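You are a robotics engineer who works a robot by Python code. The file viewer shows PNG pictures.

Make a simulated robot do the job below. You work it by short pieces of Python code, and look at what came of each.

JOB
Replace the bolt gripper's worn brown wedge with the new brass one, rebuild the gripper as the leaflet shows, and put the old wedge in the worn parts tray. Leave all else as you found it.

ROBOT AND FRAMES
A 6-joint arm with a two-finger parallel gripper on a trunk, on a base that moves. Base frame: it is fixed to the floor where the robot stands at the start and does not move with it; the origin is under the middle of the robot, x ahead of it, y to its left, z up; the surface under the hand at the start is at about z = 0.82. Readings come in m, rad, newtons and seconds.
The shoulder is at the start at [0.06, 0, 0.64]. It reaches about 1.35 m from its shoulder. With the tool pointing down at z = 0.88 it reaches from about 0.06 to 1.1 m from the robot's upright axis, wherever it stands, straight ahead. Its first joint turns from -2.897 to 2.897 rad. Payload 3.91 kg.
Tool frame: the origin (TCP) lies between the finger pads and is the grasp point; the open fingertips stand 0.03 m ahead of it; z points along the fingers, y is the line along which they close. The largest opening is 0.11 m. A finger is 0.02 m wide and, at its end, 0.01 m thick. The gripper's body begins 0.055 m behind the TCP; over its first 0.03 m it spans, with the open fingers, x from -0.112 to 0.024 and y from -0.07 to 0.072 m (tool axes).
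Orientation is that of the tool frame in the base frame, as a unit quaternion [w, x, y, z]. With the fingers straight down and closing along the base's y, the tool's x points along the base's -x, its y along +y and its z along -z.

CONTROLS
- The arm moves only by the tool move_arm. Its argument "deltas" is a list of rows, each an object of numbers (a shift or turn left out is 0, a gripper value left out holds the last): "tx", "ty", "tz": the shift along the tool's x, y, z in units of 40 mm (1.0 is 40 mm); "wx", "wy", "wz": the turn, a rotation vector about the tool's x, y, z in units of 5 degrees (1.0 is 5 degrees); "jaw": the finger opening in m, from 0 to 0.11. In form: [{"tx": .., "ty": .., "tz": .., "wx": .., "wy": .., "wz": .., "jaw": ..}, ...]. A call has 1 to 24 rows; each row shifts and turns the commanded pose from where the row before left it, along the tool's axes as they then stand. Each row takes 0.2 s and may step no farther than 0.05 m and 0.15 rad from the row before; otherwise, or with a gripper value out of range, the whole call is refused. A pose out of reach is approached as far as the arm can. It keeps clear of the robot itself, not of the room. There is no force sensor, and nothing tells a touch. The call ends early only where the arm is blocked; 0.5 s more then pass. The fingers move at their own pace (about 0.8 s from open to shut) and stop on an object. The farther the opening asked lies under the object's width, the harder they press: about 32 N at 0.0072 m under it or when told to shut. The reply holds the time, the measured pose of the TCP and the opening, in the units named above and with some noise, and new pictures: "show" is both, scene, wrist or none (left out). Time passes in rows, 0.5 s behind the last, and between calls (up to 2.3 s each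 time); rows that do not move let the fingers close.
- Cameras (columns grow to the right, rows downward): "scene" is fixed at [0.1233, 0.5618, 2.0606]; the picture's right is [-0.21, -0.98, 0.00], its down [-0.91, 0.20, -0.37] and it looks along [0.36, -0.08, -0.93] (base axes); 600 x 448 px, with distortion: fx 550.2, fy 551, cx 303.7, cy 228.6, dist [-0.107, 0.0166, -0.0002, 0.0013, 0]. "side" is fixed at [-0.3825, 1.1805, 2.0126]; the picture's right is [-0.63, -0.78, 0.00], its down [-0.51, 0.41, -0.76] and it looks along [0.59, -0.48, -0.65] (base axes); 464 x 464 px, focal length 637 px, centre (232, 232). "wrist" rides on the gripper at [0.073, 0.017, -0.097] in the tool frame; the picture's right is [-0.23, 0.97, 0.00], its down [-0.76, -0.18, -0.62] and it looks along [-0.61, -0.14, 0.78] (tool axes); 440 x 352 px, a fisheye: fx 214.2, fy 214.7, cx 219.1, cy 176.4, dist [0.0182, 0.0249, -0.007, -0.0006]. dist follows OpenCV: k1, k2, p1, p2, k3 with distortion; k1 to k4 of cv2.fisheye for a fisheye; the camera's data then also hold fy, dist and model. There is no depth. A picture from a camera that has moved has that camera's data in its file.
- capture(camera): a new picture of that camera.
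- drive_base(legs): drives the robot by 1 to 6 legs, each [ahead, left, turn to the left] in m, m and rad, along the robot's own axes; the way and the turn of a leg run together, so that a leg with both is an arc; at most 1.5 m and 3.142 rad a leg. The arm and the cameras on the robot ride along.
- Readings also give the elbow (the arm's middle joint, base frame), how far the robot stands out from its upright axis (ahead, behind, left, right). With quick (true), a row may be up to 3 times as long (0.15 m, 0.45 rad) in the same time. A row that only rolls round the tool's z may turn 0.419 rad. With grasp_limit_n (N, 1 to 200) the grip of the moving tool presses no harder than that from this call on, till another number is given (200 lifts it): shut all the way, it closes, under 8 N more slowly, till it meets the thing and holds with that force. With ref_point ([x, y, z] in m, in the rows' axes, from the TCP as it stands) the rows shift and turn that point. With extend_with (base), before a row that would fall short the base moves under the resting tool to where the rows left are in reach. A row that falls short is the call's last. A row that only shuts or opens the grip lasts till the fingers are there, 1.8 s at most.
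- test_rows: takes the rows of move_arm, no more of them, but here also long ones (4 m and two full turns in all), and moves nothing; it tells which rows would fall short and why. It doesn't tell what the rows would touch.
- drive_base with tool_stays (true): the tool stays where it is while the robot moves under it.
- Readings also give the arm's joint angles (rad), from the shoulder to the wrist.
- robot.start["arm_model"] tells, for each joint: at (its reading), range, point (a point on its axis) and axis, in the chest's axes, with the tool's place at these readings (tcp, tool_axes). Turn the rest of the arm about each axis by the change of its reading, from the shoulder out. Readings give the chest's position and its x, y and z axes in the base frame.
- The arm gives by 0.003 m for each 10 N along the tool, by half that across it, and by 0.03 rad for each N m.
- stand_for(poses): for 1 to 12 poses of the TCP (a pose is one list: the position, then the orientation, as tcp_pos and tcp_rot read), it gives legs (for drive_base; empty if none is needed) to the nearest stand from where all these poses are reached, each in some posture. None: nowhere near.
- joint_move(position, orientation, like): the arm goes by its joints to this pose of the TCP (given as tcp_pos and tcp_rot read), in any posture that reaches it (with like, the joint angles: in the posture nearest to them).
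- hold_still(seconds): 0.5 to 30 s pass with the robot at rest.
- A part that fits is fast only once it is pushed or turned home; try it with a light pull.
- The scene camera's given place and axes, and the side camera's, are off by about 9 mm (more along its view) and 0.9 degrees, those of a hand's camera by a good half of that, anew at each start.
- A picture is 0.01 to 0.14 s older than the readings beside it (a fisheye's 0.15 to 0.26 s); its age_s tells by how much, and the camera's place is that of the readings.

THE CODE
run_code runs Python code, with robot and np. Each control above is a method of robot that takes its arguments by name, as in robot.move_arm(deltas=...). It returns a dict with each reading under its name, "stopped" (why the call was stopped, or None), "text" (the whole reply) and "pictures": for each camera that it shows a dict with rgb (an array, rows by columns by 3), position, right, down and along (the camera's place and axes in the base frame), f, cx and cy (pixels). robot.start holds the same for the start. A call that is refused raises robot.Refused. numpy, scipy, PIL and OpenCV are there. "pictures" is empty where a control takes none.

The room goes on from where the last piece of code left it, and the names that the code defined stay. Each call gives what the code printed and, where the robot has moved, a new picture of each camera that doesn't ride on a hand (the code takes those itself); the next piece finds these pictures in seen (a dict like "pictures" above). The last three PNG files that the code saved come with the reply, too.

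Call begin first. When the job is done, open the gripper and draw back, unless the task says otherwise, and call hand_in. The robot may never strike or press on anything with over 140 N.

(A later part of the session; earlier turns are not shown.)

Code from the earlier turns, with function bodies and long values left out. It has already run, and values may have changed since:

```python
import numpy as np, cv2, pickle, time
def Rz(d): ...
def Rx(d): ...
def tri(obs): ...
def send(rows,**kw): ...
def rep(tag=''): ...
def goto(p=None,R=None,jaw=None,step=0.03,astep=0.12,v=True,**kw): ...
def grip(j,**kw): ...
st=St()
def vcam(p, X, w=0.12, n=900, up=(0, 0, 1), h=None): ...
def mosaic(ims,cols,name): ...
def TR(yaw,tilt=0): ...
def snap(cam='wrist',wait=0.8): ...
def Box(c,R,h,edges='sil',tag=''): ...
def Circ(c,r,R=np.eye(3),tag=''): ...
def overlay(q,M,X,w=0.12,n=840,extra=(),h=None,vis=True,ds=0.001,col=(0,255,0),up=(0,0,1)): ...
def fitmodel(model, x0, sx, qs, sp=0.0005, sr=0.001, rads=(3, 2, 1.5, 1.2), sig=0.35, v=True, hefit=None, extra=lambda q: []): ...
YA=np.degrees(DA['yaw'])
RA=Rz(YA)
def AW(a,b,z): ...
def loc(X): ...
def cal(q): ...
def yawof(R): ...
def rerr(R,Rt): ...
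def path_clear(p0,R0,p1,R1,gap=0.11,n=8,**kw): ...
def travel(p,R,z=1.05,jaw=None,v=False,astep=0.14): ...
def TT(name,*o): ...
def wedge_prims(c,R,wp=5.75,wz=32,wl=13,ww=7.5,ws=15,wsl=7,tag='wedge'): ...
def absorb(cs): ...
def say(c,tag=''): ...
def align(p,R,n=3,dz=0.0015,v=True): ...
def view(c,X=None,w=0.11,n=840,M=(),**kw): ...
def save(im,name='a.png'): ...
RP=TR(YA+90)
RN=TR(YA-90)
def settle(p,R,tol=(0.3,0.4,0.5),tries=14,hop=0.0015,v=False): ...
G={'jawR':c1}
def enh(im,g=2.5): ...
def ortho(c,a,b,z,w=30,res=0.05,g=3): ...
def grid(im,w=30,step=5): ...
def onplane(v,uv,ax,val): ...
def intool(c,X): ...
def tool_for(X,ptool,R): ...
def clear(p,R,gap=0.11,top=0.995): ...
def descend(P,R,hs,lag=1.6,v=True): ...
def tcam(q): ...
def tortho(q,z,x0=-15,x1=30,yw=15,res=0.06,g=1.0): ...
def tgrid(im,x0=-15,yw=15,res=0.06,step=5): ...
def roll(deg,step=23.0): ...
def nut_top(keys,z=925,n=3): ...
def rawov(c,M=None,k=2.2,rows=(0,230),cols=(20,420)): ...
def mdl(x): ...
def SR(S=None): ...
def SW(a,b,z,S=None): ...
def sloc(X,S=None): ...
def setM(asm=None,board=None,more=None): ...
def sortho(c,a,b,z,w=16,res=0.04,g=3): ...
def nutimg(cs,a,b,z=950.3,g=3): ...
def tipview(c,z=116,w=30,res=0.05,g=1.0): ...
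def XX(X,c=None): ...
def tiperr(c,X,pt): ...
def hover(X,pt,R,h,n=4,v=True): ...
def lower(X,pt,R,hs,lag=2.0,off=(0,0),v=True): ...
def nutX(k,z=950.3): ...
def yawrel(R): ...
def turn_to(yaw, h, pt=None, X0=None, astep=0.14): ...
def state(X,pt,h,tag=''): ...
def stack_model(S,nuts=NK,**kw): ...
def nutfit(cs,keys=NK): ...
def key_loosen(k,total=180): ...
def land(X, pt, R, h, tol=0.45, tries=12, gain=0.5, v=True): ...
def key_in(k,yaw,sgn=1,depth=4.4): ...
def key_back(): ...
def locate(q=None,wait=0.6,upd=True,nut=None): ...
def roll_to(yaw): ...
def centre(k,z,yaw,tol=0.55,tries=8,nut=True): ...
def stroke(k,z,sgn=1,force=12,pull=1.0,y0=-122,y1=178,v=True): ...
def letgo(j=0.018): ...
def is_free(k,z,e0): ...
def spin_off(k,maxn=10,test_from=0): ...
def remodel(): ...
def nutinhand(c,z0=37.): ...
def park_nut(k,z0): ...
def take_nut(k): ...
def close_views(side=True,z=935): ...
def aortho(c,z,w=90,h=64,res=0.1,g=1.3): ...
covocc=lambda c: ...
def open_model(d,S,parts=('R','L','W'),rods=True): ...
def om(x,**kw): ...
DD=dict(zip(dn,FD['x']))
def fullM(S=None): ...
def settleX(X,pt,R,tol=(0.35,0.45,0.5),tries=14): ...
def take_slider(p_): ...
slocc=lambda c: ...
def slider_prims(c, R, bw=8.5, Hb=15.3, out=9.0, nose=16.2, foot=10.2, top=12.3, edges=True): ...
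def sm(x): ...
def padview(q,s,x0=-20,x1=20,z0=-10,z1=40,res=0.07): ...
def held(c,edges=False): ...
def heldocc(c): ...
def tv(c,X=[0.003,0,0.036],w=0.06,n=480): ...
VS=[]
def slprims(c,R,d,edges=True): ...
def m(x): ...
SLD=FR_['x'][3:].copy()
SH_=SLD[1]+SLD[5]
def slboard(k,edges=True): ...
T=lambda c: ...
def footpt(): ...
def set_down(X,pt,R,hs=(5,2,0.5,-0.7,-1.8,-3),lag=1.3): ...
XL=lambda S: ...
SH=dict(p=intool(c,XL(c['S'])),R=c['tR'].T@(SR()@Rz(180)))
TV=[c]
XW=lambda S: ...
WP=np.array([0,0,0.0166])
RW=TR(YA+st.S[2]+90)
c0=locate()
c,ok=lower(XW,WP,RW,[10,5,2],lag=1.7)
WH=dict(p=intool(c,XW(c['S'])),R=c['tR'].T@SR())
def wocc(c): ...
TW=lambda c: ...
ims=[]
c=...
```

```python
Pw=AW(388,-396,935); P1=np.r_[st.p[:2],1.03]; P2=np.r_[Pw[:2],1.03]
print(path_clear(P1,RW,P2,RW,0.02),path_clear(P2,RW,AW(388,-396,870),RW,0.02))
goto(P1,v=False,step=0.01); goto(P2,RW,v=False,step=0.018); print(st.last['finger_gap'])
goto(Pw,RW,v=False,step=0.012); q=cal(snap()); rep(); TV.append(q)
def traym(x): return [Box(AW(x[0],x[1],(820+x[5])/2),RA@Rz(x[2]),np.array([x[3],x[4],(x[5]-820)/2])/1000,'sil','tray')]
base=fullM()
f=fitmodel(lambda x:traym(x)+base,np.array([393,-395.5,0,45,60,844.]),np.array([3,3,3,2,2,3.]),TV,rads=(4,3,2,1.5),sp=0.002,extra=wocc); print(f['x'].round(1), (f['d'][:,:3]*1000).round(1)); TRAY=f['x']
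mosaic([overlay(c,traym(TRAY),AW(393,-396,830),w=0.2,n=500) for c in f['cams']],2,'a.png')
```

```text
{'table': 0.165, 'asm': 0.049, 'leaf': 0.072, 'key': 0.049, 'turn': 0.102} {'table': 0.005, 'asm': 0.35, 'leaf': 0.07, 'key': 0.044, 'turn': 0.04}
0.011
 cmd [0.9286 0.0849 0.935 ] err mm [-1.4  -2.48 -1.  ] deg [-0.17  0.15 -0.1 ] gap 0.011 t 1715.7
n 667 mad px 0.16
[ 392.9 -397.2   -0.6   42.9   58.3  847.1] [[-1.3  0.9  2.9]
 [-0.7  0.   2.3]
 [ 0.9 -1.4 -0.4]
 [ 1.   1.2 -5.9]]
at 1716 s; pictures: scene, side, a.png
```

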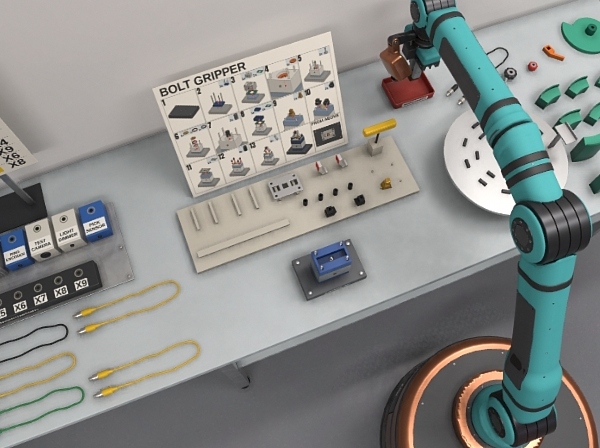

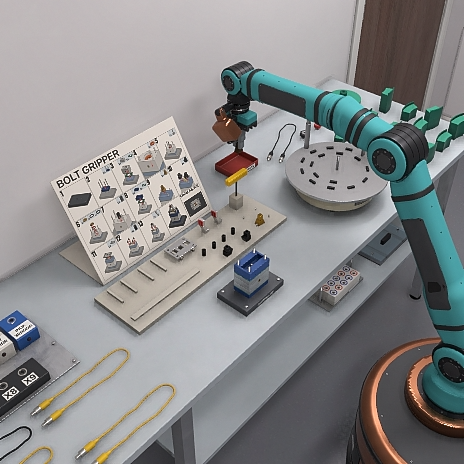

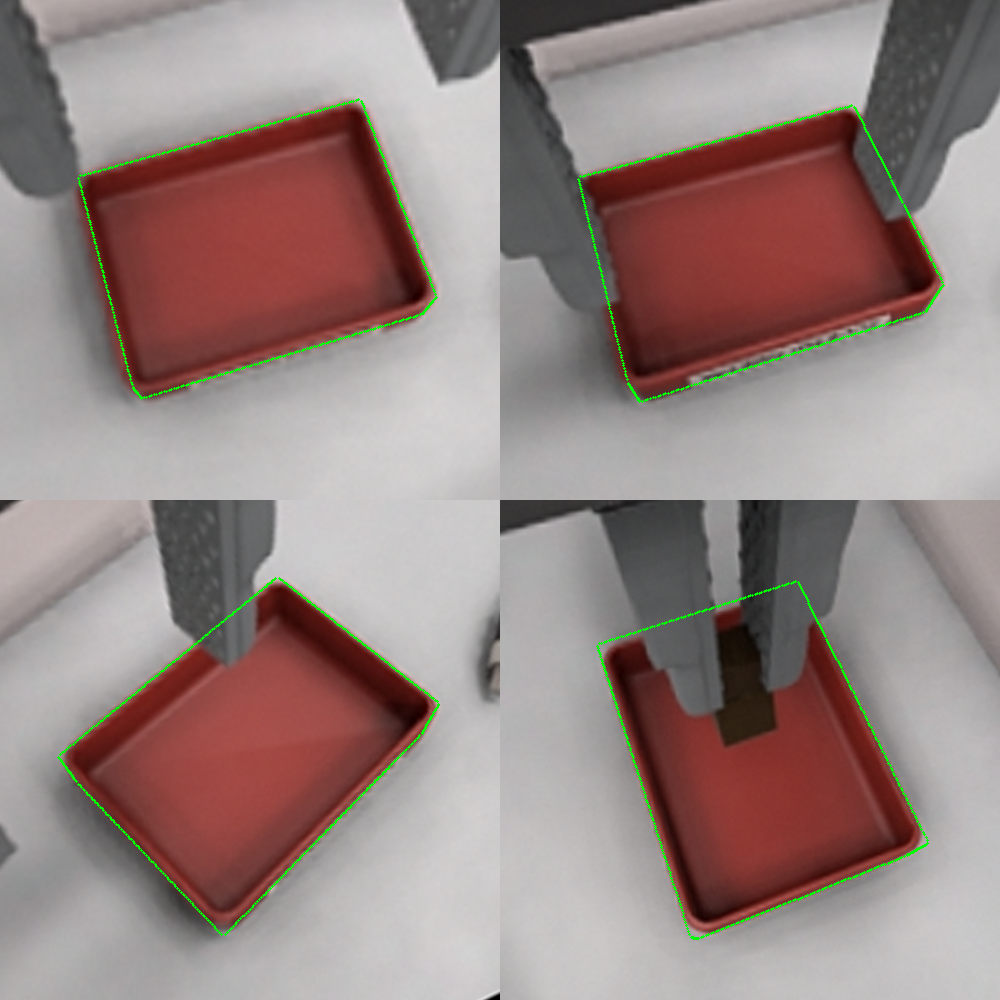

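```python
def traym(x): return [Box(AW(x[0],x[1],x[5]-2),RA@Rz(x[2]),np.array([x[3],x[4],2])/1000,'top','tray')]
goto(AW(390,-396,895),RW,v=False,step=0.01); q1=cal(snap())
goto(AW(390,-396,880),RW,v=False,step=0.005); q2=cal(snap())
f=fitmodel(lambda x:traym(x)+base,np.array([393,-395.5,0,45,60,843.]),np.array([3,3,3,2,2,3.]),[TV[2],TV[3],q1,q2],rads=(5,4,3,2,1.5),sp=0.001,extra=wocc); print(f['x'].round(1), (f['d'][:,:3]*1000).round(1)); TRAY=f['x']
MT=traym(TRAY)+base
def trayloc():
    q=cal(snap(wait=0.6)); f=fitmodel(lambda x:MT,np.zeros(0),np.zeros(0),[q],v=False,rads=(5,3.5,2.5,1.5),sp=0.002,extra=wocc); c=f['cams'][0]; c['n']=f['n']; return c
lag0=None
for z in (878,876,874.5,873,871.5,870,868.5,867):
    goto(AW(390,-396,z),RW,v=False,step=0.002); c=trayloc(); lag=loc(c['tp'])[2]-z
    print(z,loc(c['tp']).round(2),'lag %.2f'%lag,'read %.1f'%(st.last['tcp_pos'][2]*1000),c['n'],np.round(RA.T@rerr(c['tR'],RW),2))
    if lag0 is None: lag0=lag
    if lag-lag0>1.8: break
mosaic([overlay(c,traym(TRAY),AW(393,-396,830),w=0.2,n=600),tv(c,X=[0,0,0.035],w=0.07,n=600)],2,'a.png')
```

```text
n 348 mad px 0.10
[ 392.8 -396.5   -0.8   45.4   60.   843.5] [[ 0.4  0.1  0.2]
 [-0.4  0.3  0.4]
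 [ 0.6 -0.3 -0.5]
 [-0.8 -0.1 -0.1]]
878 [ 389.5  -398.51  878.94] lag 0.94 read 877.5 89 [-0.01  0.16 -0.12]
876 [ 389.41 -396.82  875.86] lag -0.14 read 875.1 89 [ 0.03  0.17 -0.22]
874.5 [ 390.29 -399.14  875.12] lag 0.62 read 874.7 88 [-0.03  0.08 -0.18]
873 [ 390.06 -398.19  873.46] lag 0.46 read 872.6 86 [ 0.02  0.14 -0.21]
871.5 [ 389.87 -397.31  872.66] lag 1.16 read 871.9 87 [-0.06  0.14 -0.14]
870 [ 389.87 -397.23  872.65] lag 2.65 read 871.9 87 [-0.15  0.16 -0.15]
868.5 [ 389.76 -397.23  872.62] lag 4.12 read 871.9 87 [-0.07  0.06 -0.14]
at 1727 s; pictures: scene, side, a.png
```

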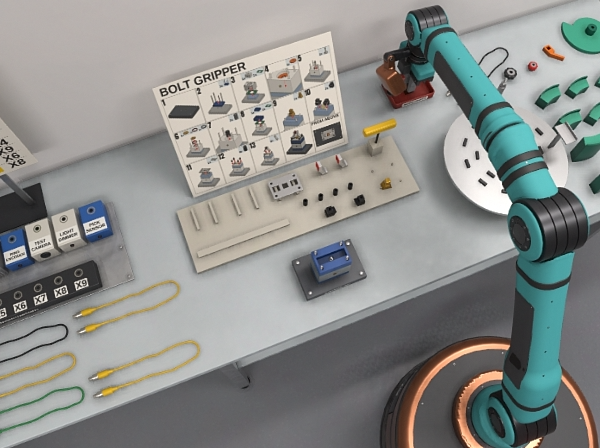

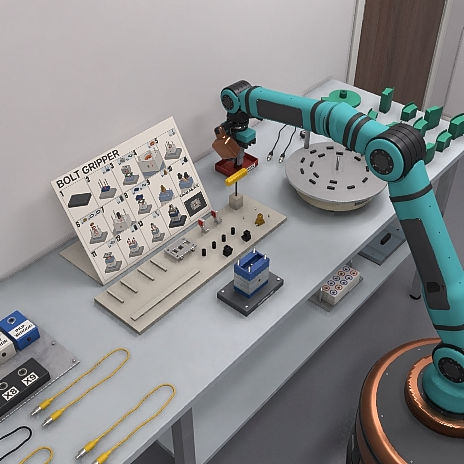

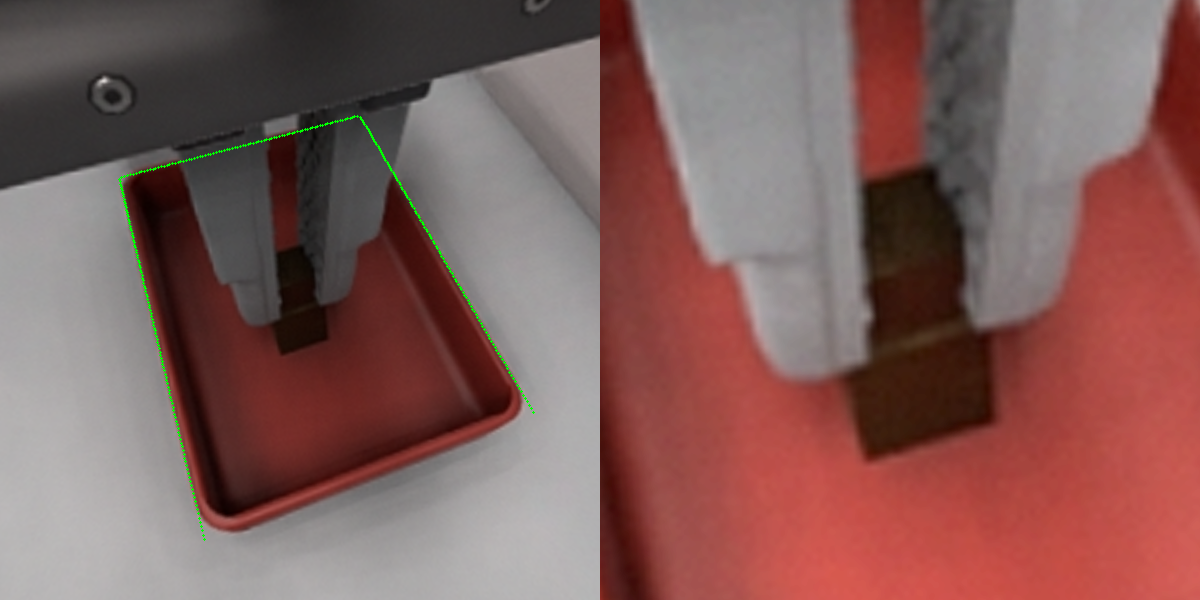

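```python
goto(AW(390,-396,871.8),RW,v=False,step=0.002); letgo(0.024); st.extra=lambda c:[]
goto(st.p+[0,0,0.03],v=False,step=0.006); q=cal(snap()); im0=view(q,X=AW(393,-396,830),w=0.16,n=600)
travel(AW(0,0,1010),RP,z=1.04,jaw=0.11); send([{'jaw':0.11}],grasp_limit_n=200); c=locate(); absorb([c])
EV=[]
for p_ in ((3,20,945),(18,55,945),(3,75,945)):
    goto(AW(*p_),RP,v=False,step=0.02); EV.append(locate())
goto(st.p+[0,0,0.06],v=False)
travel(AW(-3,-20,1000),RN,z=1.0); c=locate(); absorb([c])
for p_ in ((-3,-20,945),(-18,-55,945),(-3,-75,945)):
    goto(AW(*p_),RN,v=False,step=0.02); EV.append(locate())
goto(st.p+[0,0,0.07],v=False)
mosaic([enh(view(c,X=AW(0,0,915),w=0.05,n=480),1.5) for c in EV],3,'a.png'); save(im0,'b.png')
```

```text
at 1755 s; pictures: scene, side, a.png, b.png
```

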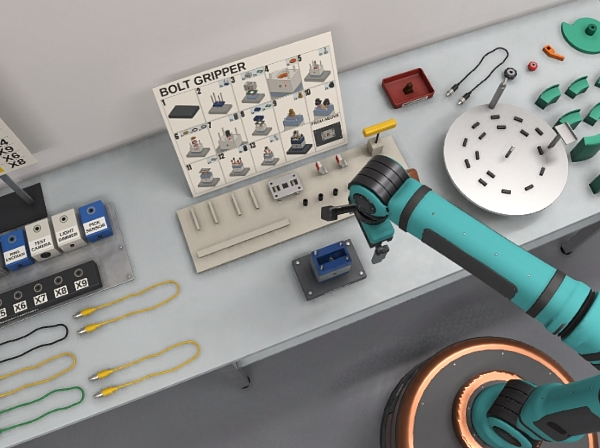

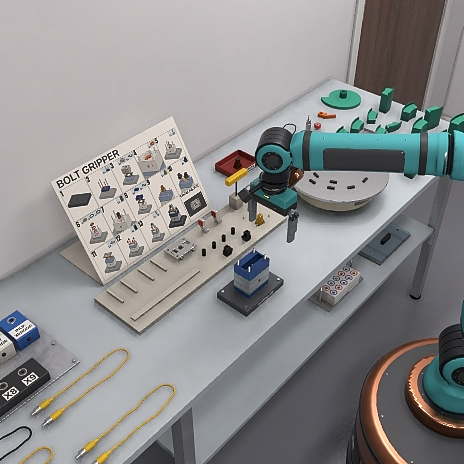

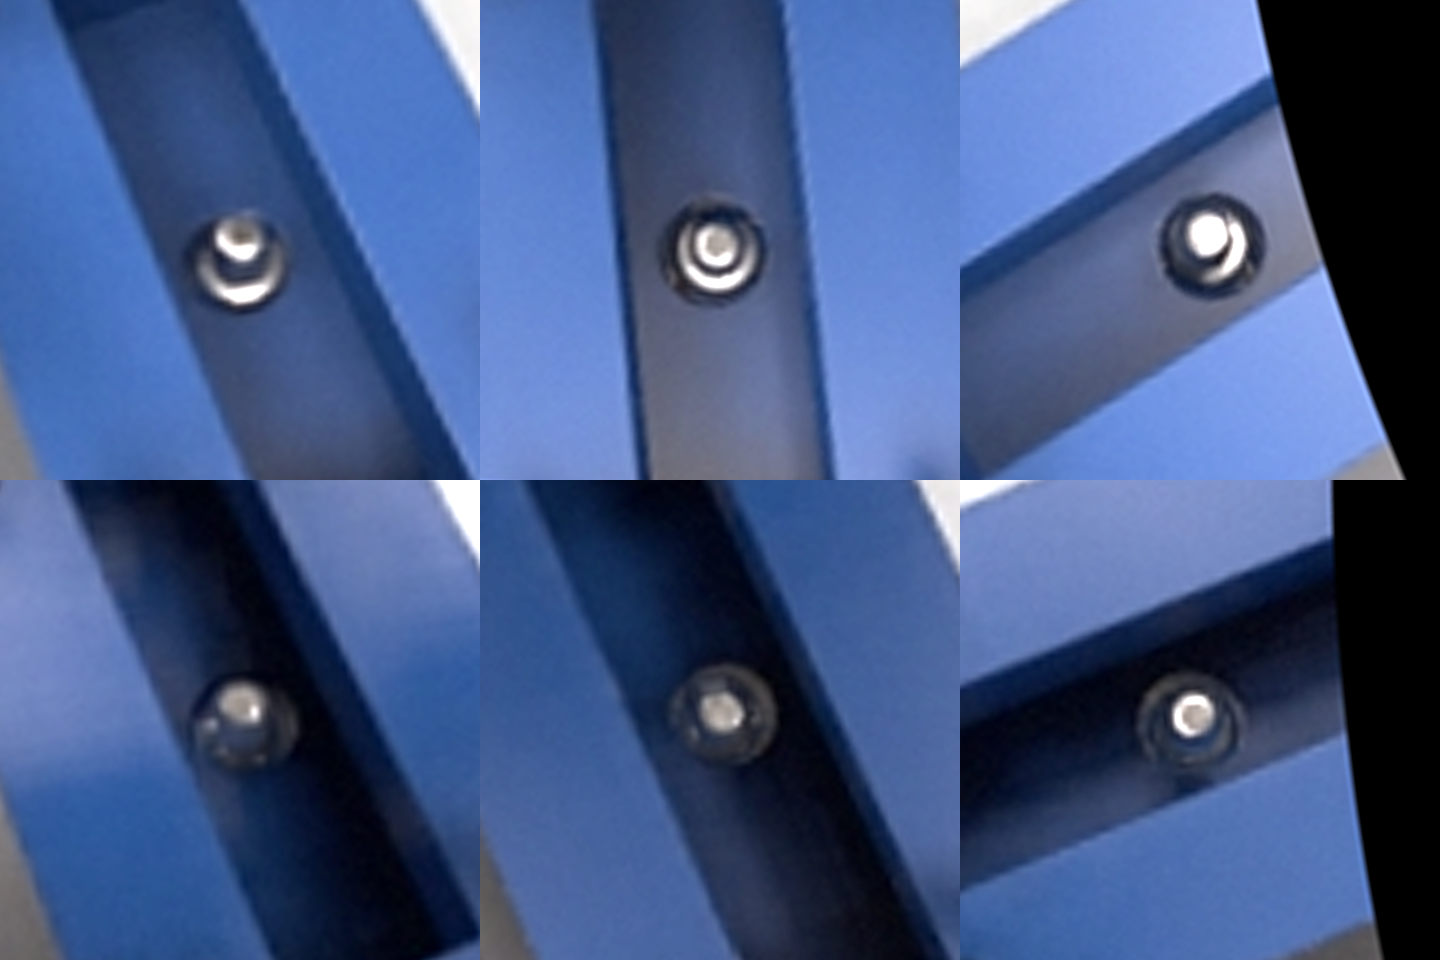

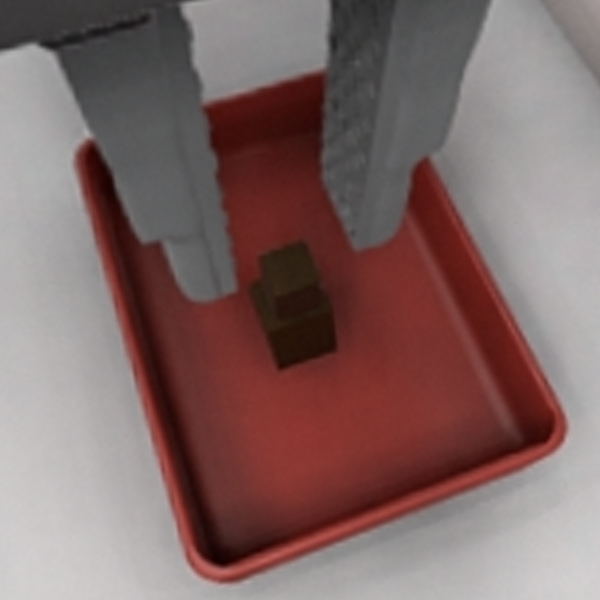

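```python
vs=[vcam(c,AW(0,0,915),w=0.05,n=480) for c in EV]
uv=[(235,239),(235,243),(248,234),(241,224),(239,233),(233,235)]
r=tri(list(zip(vs,[np.array(u,float) for u in uv]))); PEG=loc(r[0] if isinstance(r,tuple) else r); print(PEG.round(2), r[1] if isinstance(r,tuple) else '')
print([c['S'].round(2) for c in EV])
# refit blue pose and slot floor from these views
def m(x): return open_model(DD,x[:3],[])+st.BM+[Circ(SW(x[3],x[4],x[5],x[:3]),x[6]/1000)]
f=fitmodel(m,np.r_[st.S,0,0,911,5.2],np.array([.5,.5,1,1,1,1.5,.5]),EV,rads=(3,2,1.5,1.2)); print(f['x'].round(2)); st.S=f['x'][:3]; S_E=st.S.copy()
vs=[vcam(c,AW(0,0,915),w=0.05,n=480) for c in EV]
# brass wedge refit
setM(board=dict(key=False,wedge=False)); base=fullM()
def wm(x): return wedge_prims(AW(x[0],x[1],834.6),RA@Rz(x[2]),*x[3:])
f=fitmodel(lambda x:wm(x)+base,np.array([146.8,-215.5,-8.3,5.75,31.5,12.9,8.4,15.4,7.1]),np.array([1,1,2,.3,.7,.5,.5,.7,.5]),VS[1:5],rads=(3,2,1.5,1.2)); print(f['x'].round(2)); WB=f['x']
mosaic([overlay(c,wm(WB),AW(146.8,-215.5,850),w=0.05,n=480) for c in f['cams']],4,'a.png')
```

```text
[ -0.41  -0.6  917.28] [array([ 3.1, -1.1]), array([1.1, 0.9]), array([-1.4,  2.4]), array([-0.1,  0.8]), array([ 1.7, -2.6]), array([-0.4, -0.7])]
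[array([-0.73, -0.87, -0.36]), array([-0.84,  0.25, -0.33]), array([-0.67, -0.83, -0.26]), array([-0.84, -0.95, -0.37]), array([-0.66, -0.5 , -0.42]), array([-0.74, -0.82, -0.33])]
n 4095 mad px 0.15
[ -0.72  -0.84  -0.36   0.     0.   911.     5.2 ]
n 1790 mad px 0.10
[ 146.91 -215.57   -8.51    5.77   31.49   12.82    8.39   15.36    7.04]
at 1755 s; pictures: a.png
```

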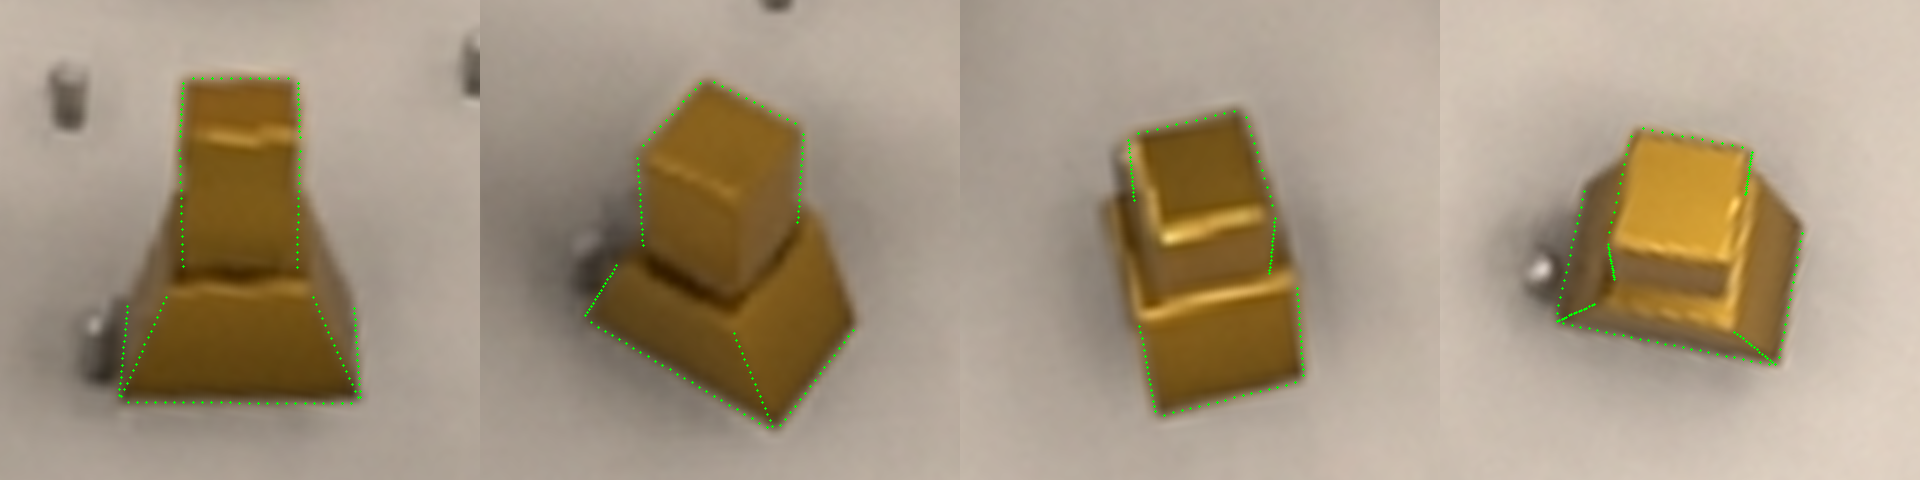

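```python
XN=AW(WB[0],WB[1],834.6+WB[4]); RN_=TR(YA+WB[2]+90); Pn=tool_for(XN,WP,RN_)
print(clear(Pn,RN_,0.022),clear(Pn+[0,0,0.03],RN_,0.022))
more0=list(st.more); setM(more=more0+wm(WB))
travel(Pn+[0,0,0.04],RN_,z=1.01,jaw=0.02); send([{'jaw':0.02}])
c=hover(XN,WP,RN_,18,2); land(XN,WP,RN_,16,tol=0.7)
c,ok=lower(XN,WP,RN_,[10,5,2],lag=1.8); assert ok
c=settleX(XN,WP,RN_)
mosaic([TW(c),TW(G['oldW'])],2,'a.png')
```

```text
{'table': 0.018, 'asm': 0.062, 'leaf': 0.114, 'key': 0.017, 'turn': 0.056} {'table': 0.048, 'asm': 0.063, 'leaf': 0.128, 'key': 0.024, 'turn': 0.085}
hover mean [-0.83 -1.15 -0.22] sd [0.24 0.13 0.06] rot [ 0.06  0.28 -0.04] 399 [0.07 0.07 0.11] S [-0.72 -0.84 -0.36]
land(1) [ 0.25  0.21 -0.84]
h 10 tip [ 0.65 -0.08  9.44] lag -0.6 rot [ 0.11  0.3  -0.03] gap 20.0 S [-0.72 -0.84 -0.36]
h 5 tip [1.89 0.19 4.72] lag -0.3 rot [0.03 0.27 0.  ] gap 20.0 S [-0.72 -0.84 -0.36]
h 2 tip [1.28 0.24 1.26] lag -0.7 rot [ 0.13  0.25 -0.04] gap 20.0 S [-0.72 -0.84 -0.36]
settle(12) [0.29 0.33 0.43] rot [ 0.09  0.3  -0.02] S [-0.72 -0.84 -0.36]
at 1787 s; pictures: scene, side, a.png
```

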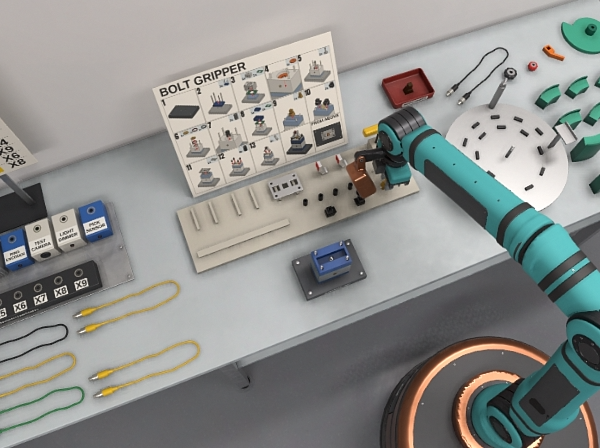

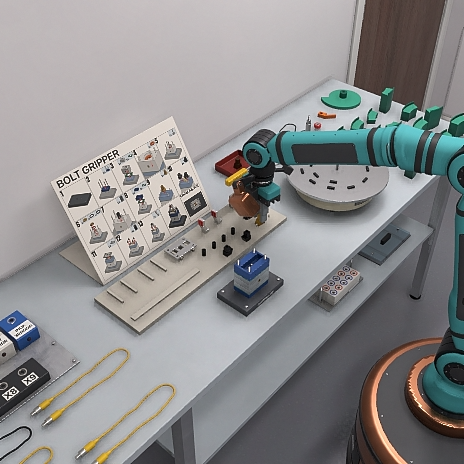

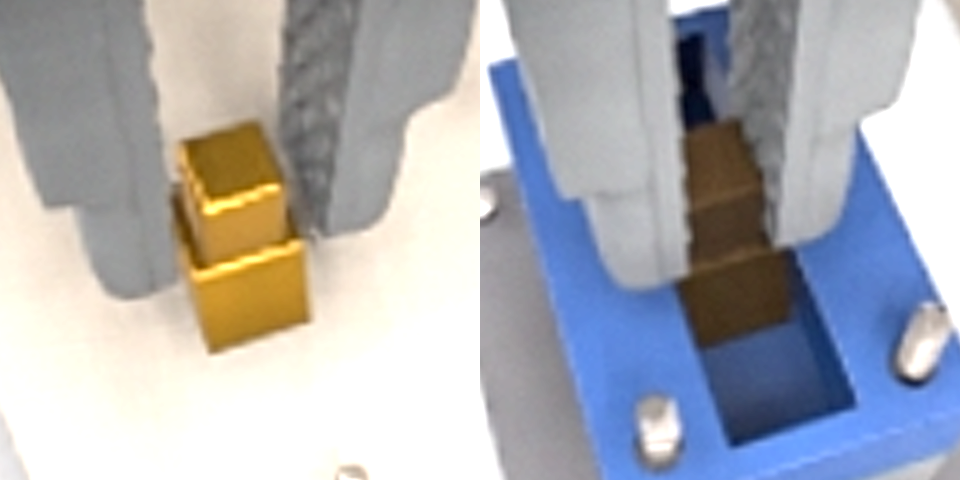

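```python
grip(0.0,grasp_limit_n=30); c=locate(); say(c,'closed'); G['newW']=c
WH_old=dict(WH); WH=dict(p=intool(c,XN),R=c['tR'].T@RA@Rz(WB[2])); print(WH['p']*1000)
setM(more=more0); st.extra=wocc; ims=[TW(c)]
for d in ((0,-0.8,2),(0,-1,5),(0,0,8),(0,0,15)):
    goto(st.p+RA@np.array(d)/1000,v=False,step=0.002); c=locate(); say(c,'up')
    if c['gap']<0.010: print('STOP'); break
ims.append(TW(c)); G['newW_up']=c
def inhand(c,prims,x0,sx,**kw):
    # fit a held part's pose in the tool frame; the camera is fixed on the tool
    f=fitmodel(lambda x:prims(c,x),x0,sx,[c],sp=1e-6,sr=1e-6,v=False,rads=(3,2,1.5,1.2),**kw); return f
def wprims(c,x):
    R=c['tR']@WH['R']@Rx(x[3]); top=c['tp']+c['tR']@(x[:3]/1000); return wedge_prims(top-R@[0,0,WB[4]/1000],R,*WB[3:])
for k in ('oldW_up','newW','newW_up'):
    f=inhand(G[k],wprims,np.r_[WH['p']*1000,0],np.array([1,1,0.01,0.01])); print(k,f['x'].round(2),f['n'])
ims.append(overlay(c,wprims(c,f['x']),c['tp']+c['tR']@[0.003,0,0.034],w=0.07,n=480))
mosaic(ims,3,'a.png')
```

```text
grip cmd [0.6613 0.2235 0.8829] err mm [-0.89  1.    0.04] deg [-0.    0.32 -0.12] gap 0.0111 t 1787.8
closed tcp [ 147.07 -215.25  883.13] cmd [ 147.02 -215.43  882.86] rot [ 0.07  0.3  -0.01] yaw 81.48 gap 11.1 (376, 0.08)
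[ 0.34    0.0221 17.0442]
up tcp [ 148.15 -216.7   884.44] cmd [ 147.02 -216.23  884.86] rot [ 0.05  0.29 -0.06] yaw 81.43 gap 11.1 (344, 0.08)
up tcp [ 147.21 -217.48  890.52] cmd [ 147.02 -217.23  889.86] rot [ 0.05  0.32 -0.04] yaw 81.45 gap 11.1 (347, 0.08)
up tcp [ 147.41 -216.62  898.11] cmd [ 147.02 -217.23  897.86] rot [ 0.04  0.4  -0.03] yaw 81.46 gap 11.1 (358, 0.07)
up tcp [ 147.84 -217.68  912.77] cmd [ 147.02 -217.23  912.86] rot [ 0.06  0.28 -0.02] yaw 81.47 gap 11.1 (358, 0.08)
oldW_up [ 0.    0.18 17.04 -0.  ] 35
newW [ 0.36  0.52 17.04  0.  ] 39
newW_up [ 0.3   0.5  17.04  0.  ] 38
at 1797 s; pictures: scene, side, a.png
```

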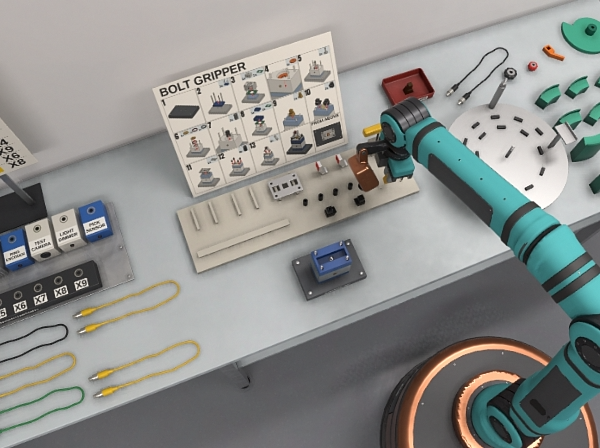

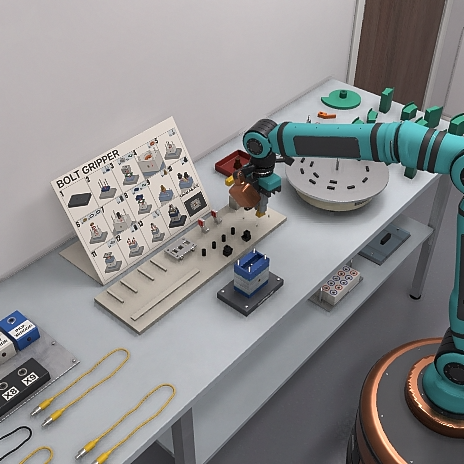

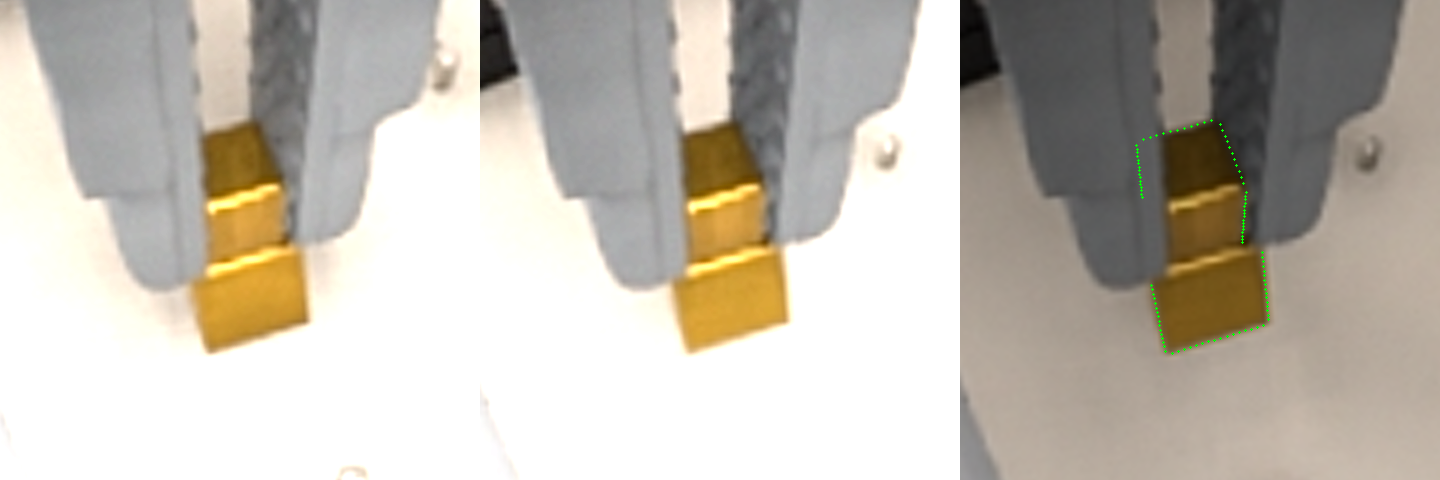

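```python
WH['p']=np.array([0.33,0.35,17.04])/1000
WBp=WH['p']+WH['R']@[0,0,-WB[4]/1000]; print(WBp*1000)
XWs=lambda S:SW(0.15,0.15,911.1,S); RWi=SR()@WH['R'].T
goto(np.r_[st.p[:2],1.0],v=False,step=0.012)
goto(tool_for(XWs(st.S),WBp,RWi)+[0,0,0.042],RWi,v=False,step=0.016); c=locate(); say(c)
c=hover(XWs,WBp,RWi,22,3); c,e=land(XWs,WBp,RWi,17.5,tol=0.4); ims=[TW(c)]
c,ok=lower(XWs,WBp,RWi,[13],lag=1.6); ims.append(TW(c))
if ok: c,e=land(XWs,WBp,RWi,8,tol=0.4); ims.append(TW(c))
mosaic(ims,3,'a.png')
```

```text
[ 0.3432  0.1824 48.5273]
 tcp [   0.39   -1.11 1004.83] cmd [  -0.12   -0.37 1001.63] rot [ 0.25  0.35 -0.33] yaw 89.29 gap 11.1 (898, 0.12)
hover mean [-0.64 -1.09 -0.19] sd [0.34 0.05 0.05] rot [ 0.06 -0.11  0.17] 812 [0.07 0.1  0.14] S [-0.88 -0.61 -0.5 ]
land(11) [-0.08 -0.15  0.03]
h 13 tip [ 0.72 -0.19 16.01] lag 3.0 rot [ 0.04 -0.21  0.16] gap 11.1 S [-0.76 -0.51 -0.39]
at 1826 s; pictures: scene, side, a.png
```

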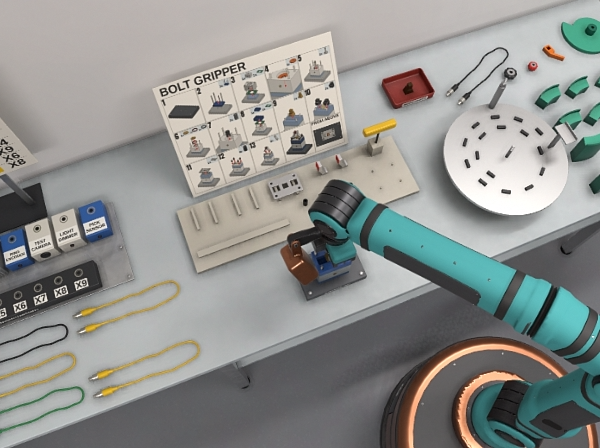

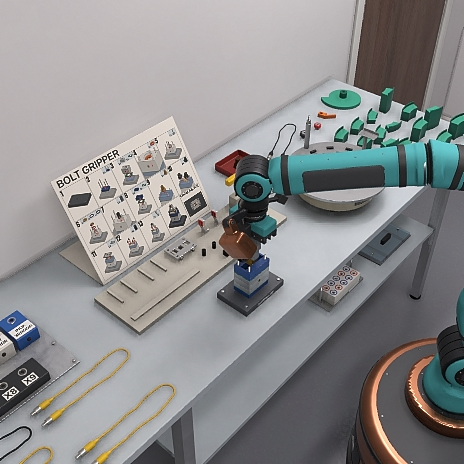

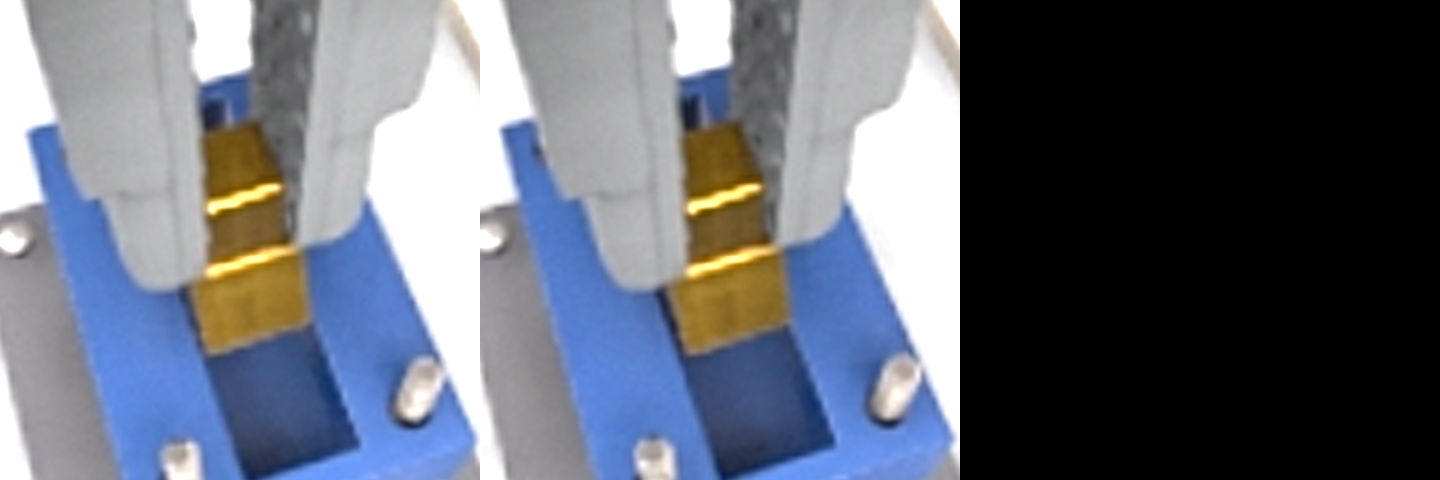

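```python
def enter(X,pt,R,h0,h1,tol=0.45,tries=6,lag=1.3):
    for i in range(tries):
        c,e=land(X,pt,R,h0,tol=tol)
        c,ok=lower(X,pt,R,[h1],lag=lag)
        if ok: return c,True
        e=tiperr(c,X,pt); goto(tool_for(st.X0,pt,R)+[0,0,(h0+1)/1000],R,v=False,step=0.003); st.p=st.p+RA@(e*[0.4,0.4,0])/1000
    return c,False
XWs=lambda S:SW(0.0,0.15,911.1,S); st.X0=XWs(st.S)
goto(tool_for(st.X0,WBp,RWi)+[0,0,0.0185],RWi,v=False,step=0.003)
c,ok=enter(XWs,WBp,RWi,17.2,13.8); ims=[TW(c)]
if ok:
    XWs=lambda S:SW(0.15,0.2,911.1,S); st.X0=XWs(st.S)
    c,ok=enter(XWs,WBp,RWi,8,4,tol=0.4); ims.append(TW(c))
if ok:
    c,ok=lower(XWs,WBp,RWi,[2,0.5,-1],lag=1.4); ims.append(TW(c))
mosaic(ims,3,'a.png')
```

```text
land(4) [-0.25  0.13 -0.68]
h 13.8 tip [ 0.69 -0.09 13.58] lag -0.2 rot [0.07 0.06 0.16] gap 11.1 S [-0.73 -0.6  -0.22]
land(2) [-0.24 -0.18  0.  ]
h 4 tip [-0.13 -0.67  3.7 ] lag -0.3 rot [ 0.   -0.06  0.16] gap 11.1 S [-0.63 -0.53 -0.39]
h 2 tip [-0.29 -0.52  2.25] lag 0.2 rot [ 0.01 -0.04  0.16] gap 11.1 S [-0.64 -0.52 -0.34]
h 0.5 tip [-0.47 -0.3   0.72] lag 0.2 rot [ 0.   -0.04  0.15] gap 11.1 S [-0.64 -0.48 -0.41]
h -1 tip [-0.31  0.38  0.1 ] lag 1.1 rot [ 0.   -0.09  0.14] gap 11.1 S [-0.65 -0.58 -0.39]
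at 1840 s; pictures: scene, side, a.png
```

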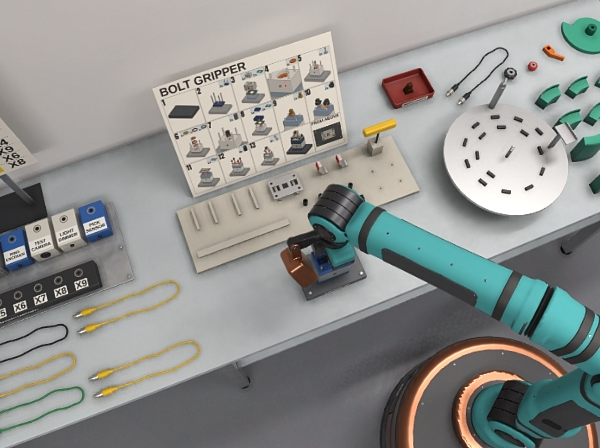

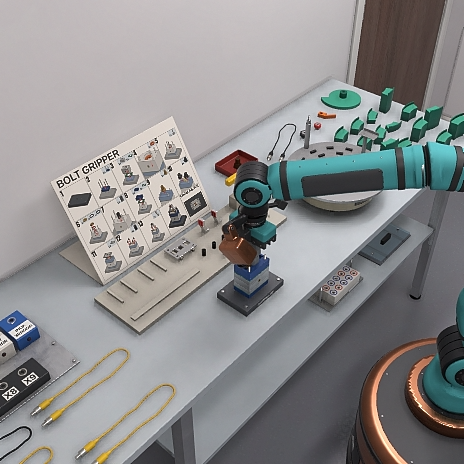

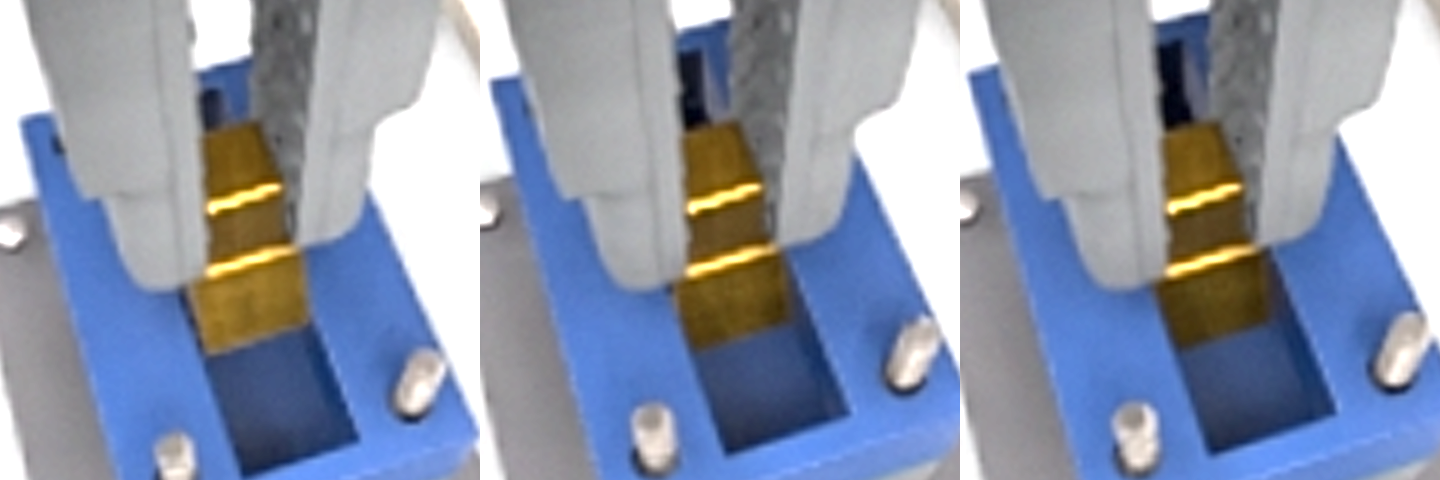

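```python
XWs=lambda S:SW(0.05,0.0,911.1,S); st.X0=XWs(st.S)
for i in range(6):
    goto(tool_for(st.X0,WBp,RWi)+[0,0,0.0015],RWi,v=False,step=0.003)
    c,ok=lower(XWs,WBp,RWi,[-1],lag=2); e=tiperr(c,XWs,WBp)
    if abs(e[0])<0.4 and abs(e[1])<0.3: break
    st.p=st.p+RA@(e*[0.4,0.4,0])/1000
c,ok=lower(XWs,WBp,RWi,[-3,-0.5],lag=9)
letgo(0.02); st.extra=lambda c:[]; st.parts=['W']; DD['Wa'],DD['Wb']=0.05+e[0],e[1]; remodel()
goto(st.p+[0,0,0.02],v=False,step=0.005); c=locate(); 
def m(x):
    d=dict(DD); d.update(Wa=x[3],Wb=x[4],wz=x[5]); return open_model(d,x[:3],['W'])+st.BM
send([{'jaw':0.06}]); c1=locate(); goto(st.p+RA@[0.01,0.03,0.0],v=False); c2=locate(); goto(st.p+RA@[-0.02,-0.05,0.0],v=False); c3=locate()
f=fitmodel(m,np.r_[st.S,DD['Wa'],DD['Wb'],942.6],np.array([.5,.5,1,1,1,1.]),[c1,c2,c3],rads=(3,2,1.5,1.2)); print(f['x'].round(2))
mosaic([enh(view(c,X=AW(0,0,930),w=0.08,n=600),1.3) for c in (c1,c3)],2,'a.png')
```

```text
h -1 tip [-0.11  0.07  0.18] lag 1.2 rot [-0.   -0.13  0.15] gap 11.1 S [-0.63 -0.45 -0.42]
h -3 tip [-0.11  0.08  0.14] lag 3.1 rot [ 0.   -0.17  0.15] gap 11.1 S [-0.65 -0.36 -0.42]
h -0.5 tip [-0.15  0.15  0.19] lag 0.7 rot [-0.04 -0.12  0.14] gap 11.1 S [-0.68 -0.39 -0.42]
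n 2847 mad px 0.14
[ -0.7   -0.74  -0.33  -0.04   0.43 942.6 ]
at 1851 s; pictures: scene, side, a.png
```

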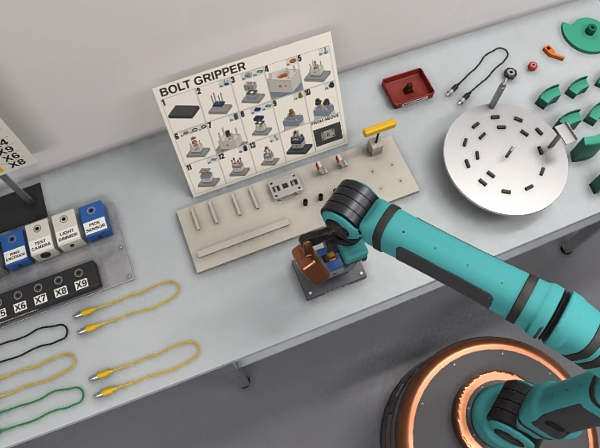

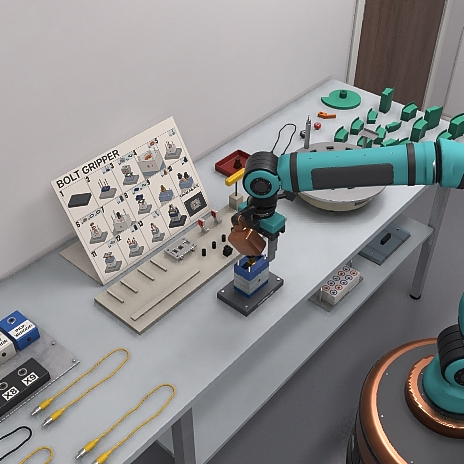

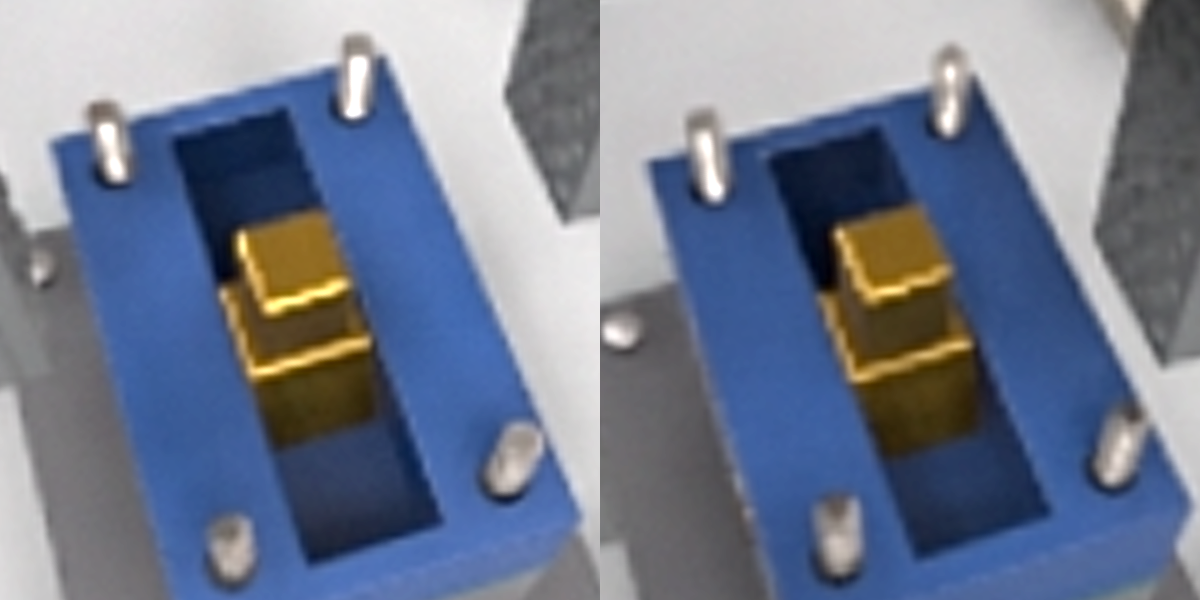

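```python
DD['Wa'],DD['Wb']=-0.05,0.3; remodel()
def pick_slider(k):
    global SH
    x=st.sl[k]; SPk=np.array([0.0064,0.00035,0.0198])
    st.loose.pop('sl'+k,None); remodel(); st.extra=lambda c:slboard(k,False)
    Rg=TR(YA+x[2]+90); Xg=AW(x[0],x[1],834.6+SH_)
    travel(tool_for(Xg,SPk,Rg)+[0,0,0.025],Rg,z=1.0,jaw=0.021); send([{'jaw':0.021}]); c=locate(); absorb([c])
    st.extra=lambda c:[]; base=fullM()
    goto(tool_for(Xg,SPk,Rg)+[0,0,0.02],Rg,v=False); c=locate()
    f=fitmodel(lambda y:slprims(AW(y[0],y[1],834.6+SH_),RA@Rz(y[2]),SLD)+base,x,np.array([1,1,1.]),[c],v=False); print('on board',x.round(2),f['x'].round(2)); x=st.sl[k]=f['x']
    Rg=TR(YA+x[2]+90); Xg=AW(x[0],x[1],834.6+SH_); m0=list(st.more); setM(more=m0+slboard(k))
    c=hover(Xg,SPk,Rg,15,2); c,ok=lower(Xg,SPk,Rg,[7,2],lag=1.9); assert ok; c=settleX(Xg,SPk,Rg,tol=(0.5,0.4,0.5))
    grip(0.0,grasp_limit_n=30); c=locate(); say(c,'closed'); G['sl%s_pick'%k]=c
    SH=dict(p=intool(c,Xg),R=c['tR'].T@(RA@Rz(x[2]))); print('SH',SH['p']*1000); setM(more=m0); st.extra=heldocc
    for dz in (3,5,8):
        goto(st.p+[0,0,dz/1000],v=False,step=0.002); c=locate(); assert c['gap']>0.012
    def sp(c,y): return slprims(c['tp']+c['tR']@(y[:3]/1000),c['tR']@SH['R'],SLD)
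    f=inhand(c,sp,SH['p']*1000,np.array([1,1,0.01])); print('in hand',f['x'].round(2),f['n']); SH['p']=f['x']/1000
    return overlay(c,sp(c,f['x']),c['tp']+c['tR']@[0.006,0,0.032],w=0.06,n=600)
save(pick_slider('R'),'a.png')
```

```text
on board [ 130.23 -136.61   -0.36] [ 130.01 -137.04   -0.94]
hover mean [-0.29 -0.38 -0.62] sd [0.27 0.09 0.43] rot [ 0.2  -0.03 -0.14] 326 [0.06 0.09 0.11] S [-0.82 -0.82 -0.42]
h 7 tip [1.79 0.58 6.88] lag -0.1 rot [ 0.16 -0.01 -0.09] gap 20.9 S [-0.82 -0.82 -0.42]
h 2 tip [ 0.73 -0.06  1.9 ] lag -0.1 rot [ 0.12  0.02 -0.08] gap 20.9 S [-0.82 -0.82 -0.42]
settle(1) [0.42 0.13 0.34] rot [ 0.12 -0.06 -0.11] S [-0.82 -0.82 -0.42]
grip cmd [0.6312 0.3045 0.8823] err mm [-0.8  -0.11 -0.58] deg [ 0.09 -0.07 -0.06] gap 0.0132 t 1865.2
closed tcp [ 130.56 -130.45  882.34] cmd [ 130.63 -130.59  882.28] rot [ 0.06 -0.08 -0.09] yaw 88.97 gap 13.2 (274, 0.11)
SH [ 6.6188  0.461  19.9973]
in hand [ 6.64  0.24 20.  ] 62
at 1871 s; pictures: scene, side, a.png
```

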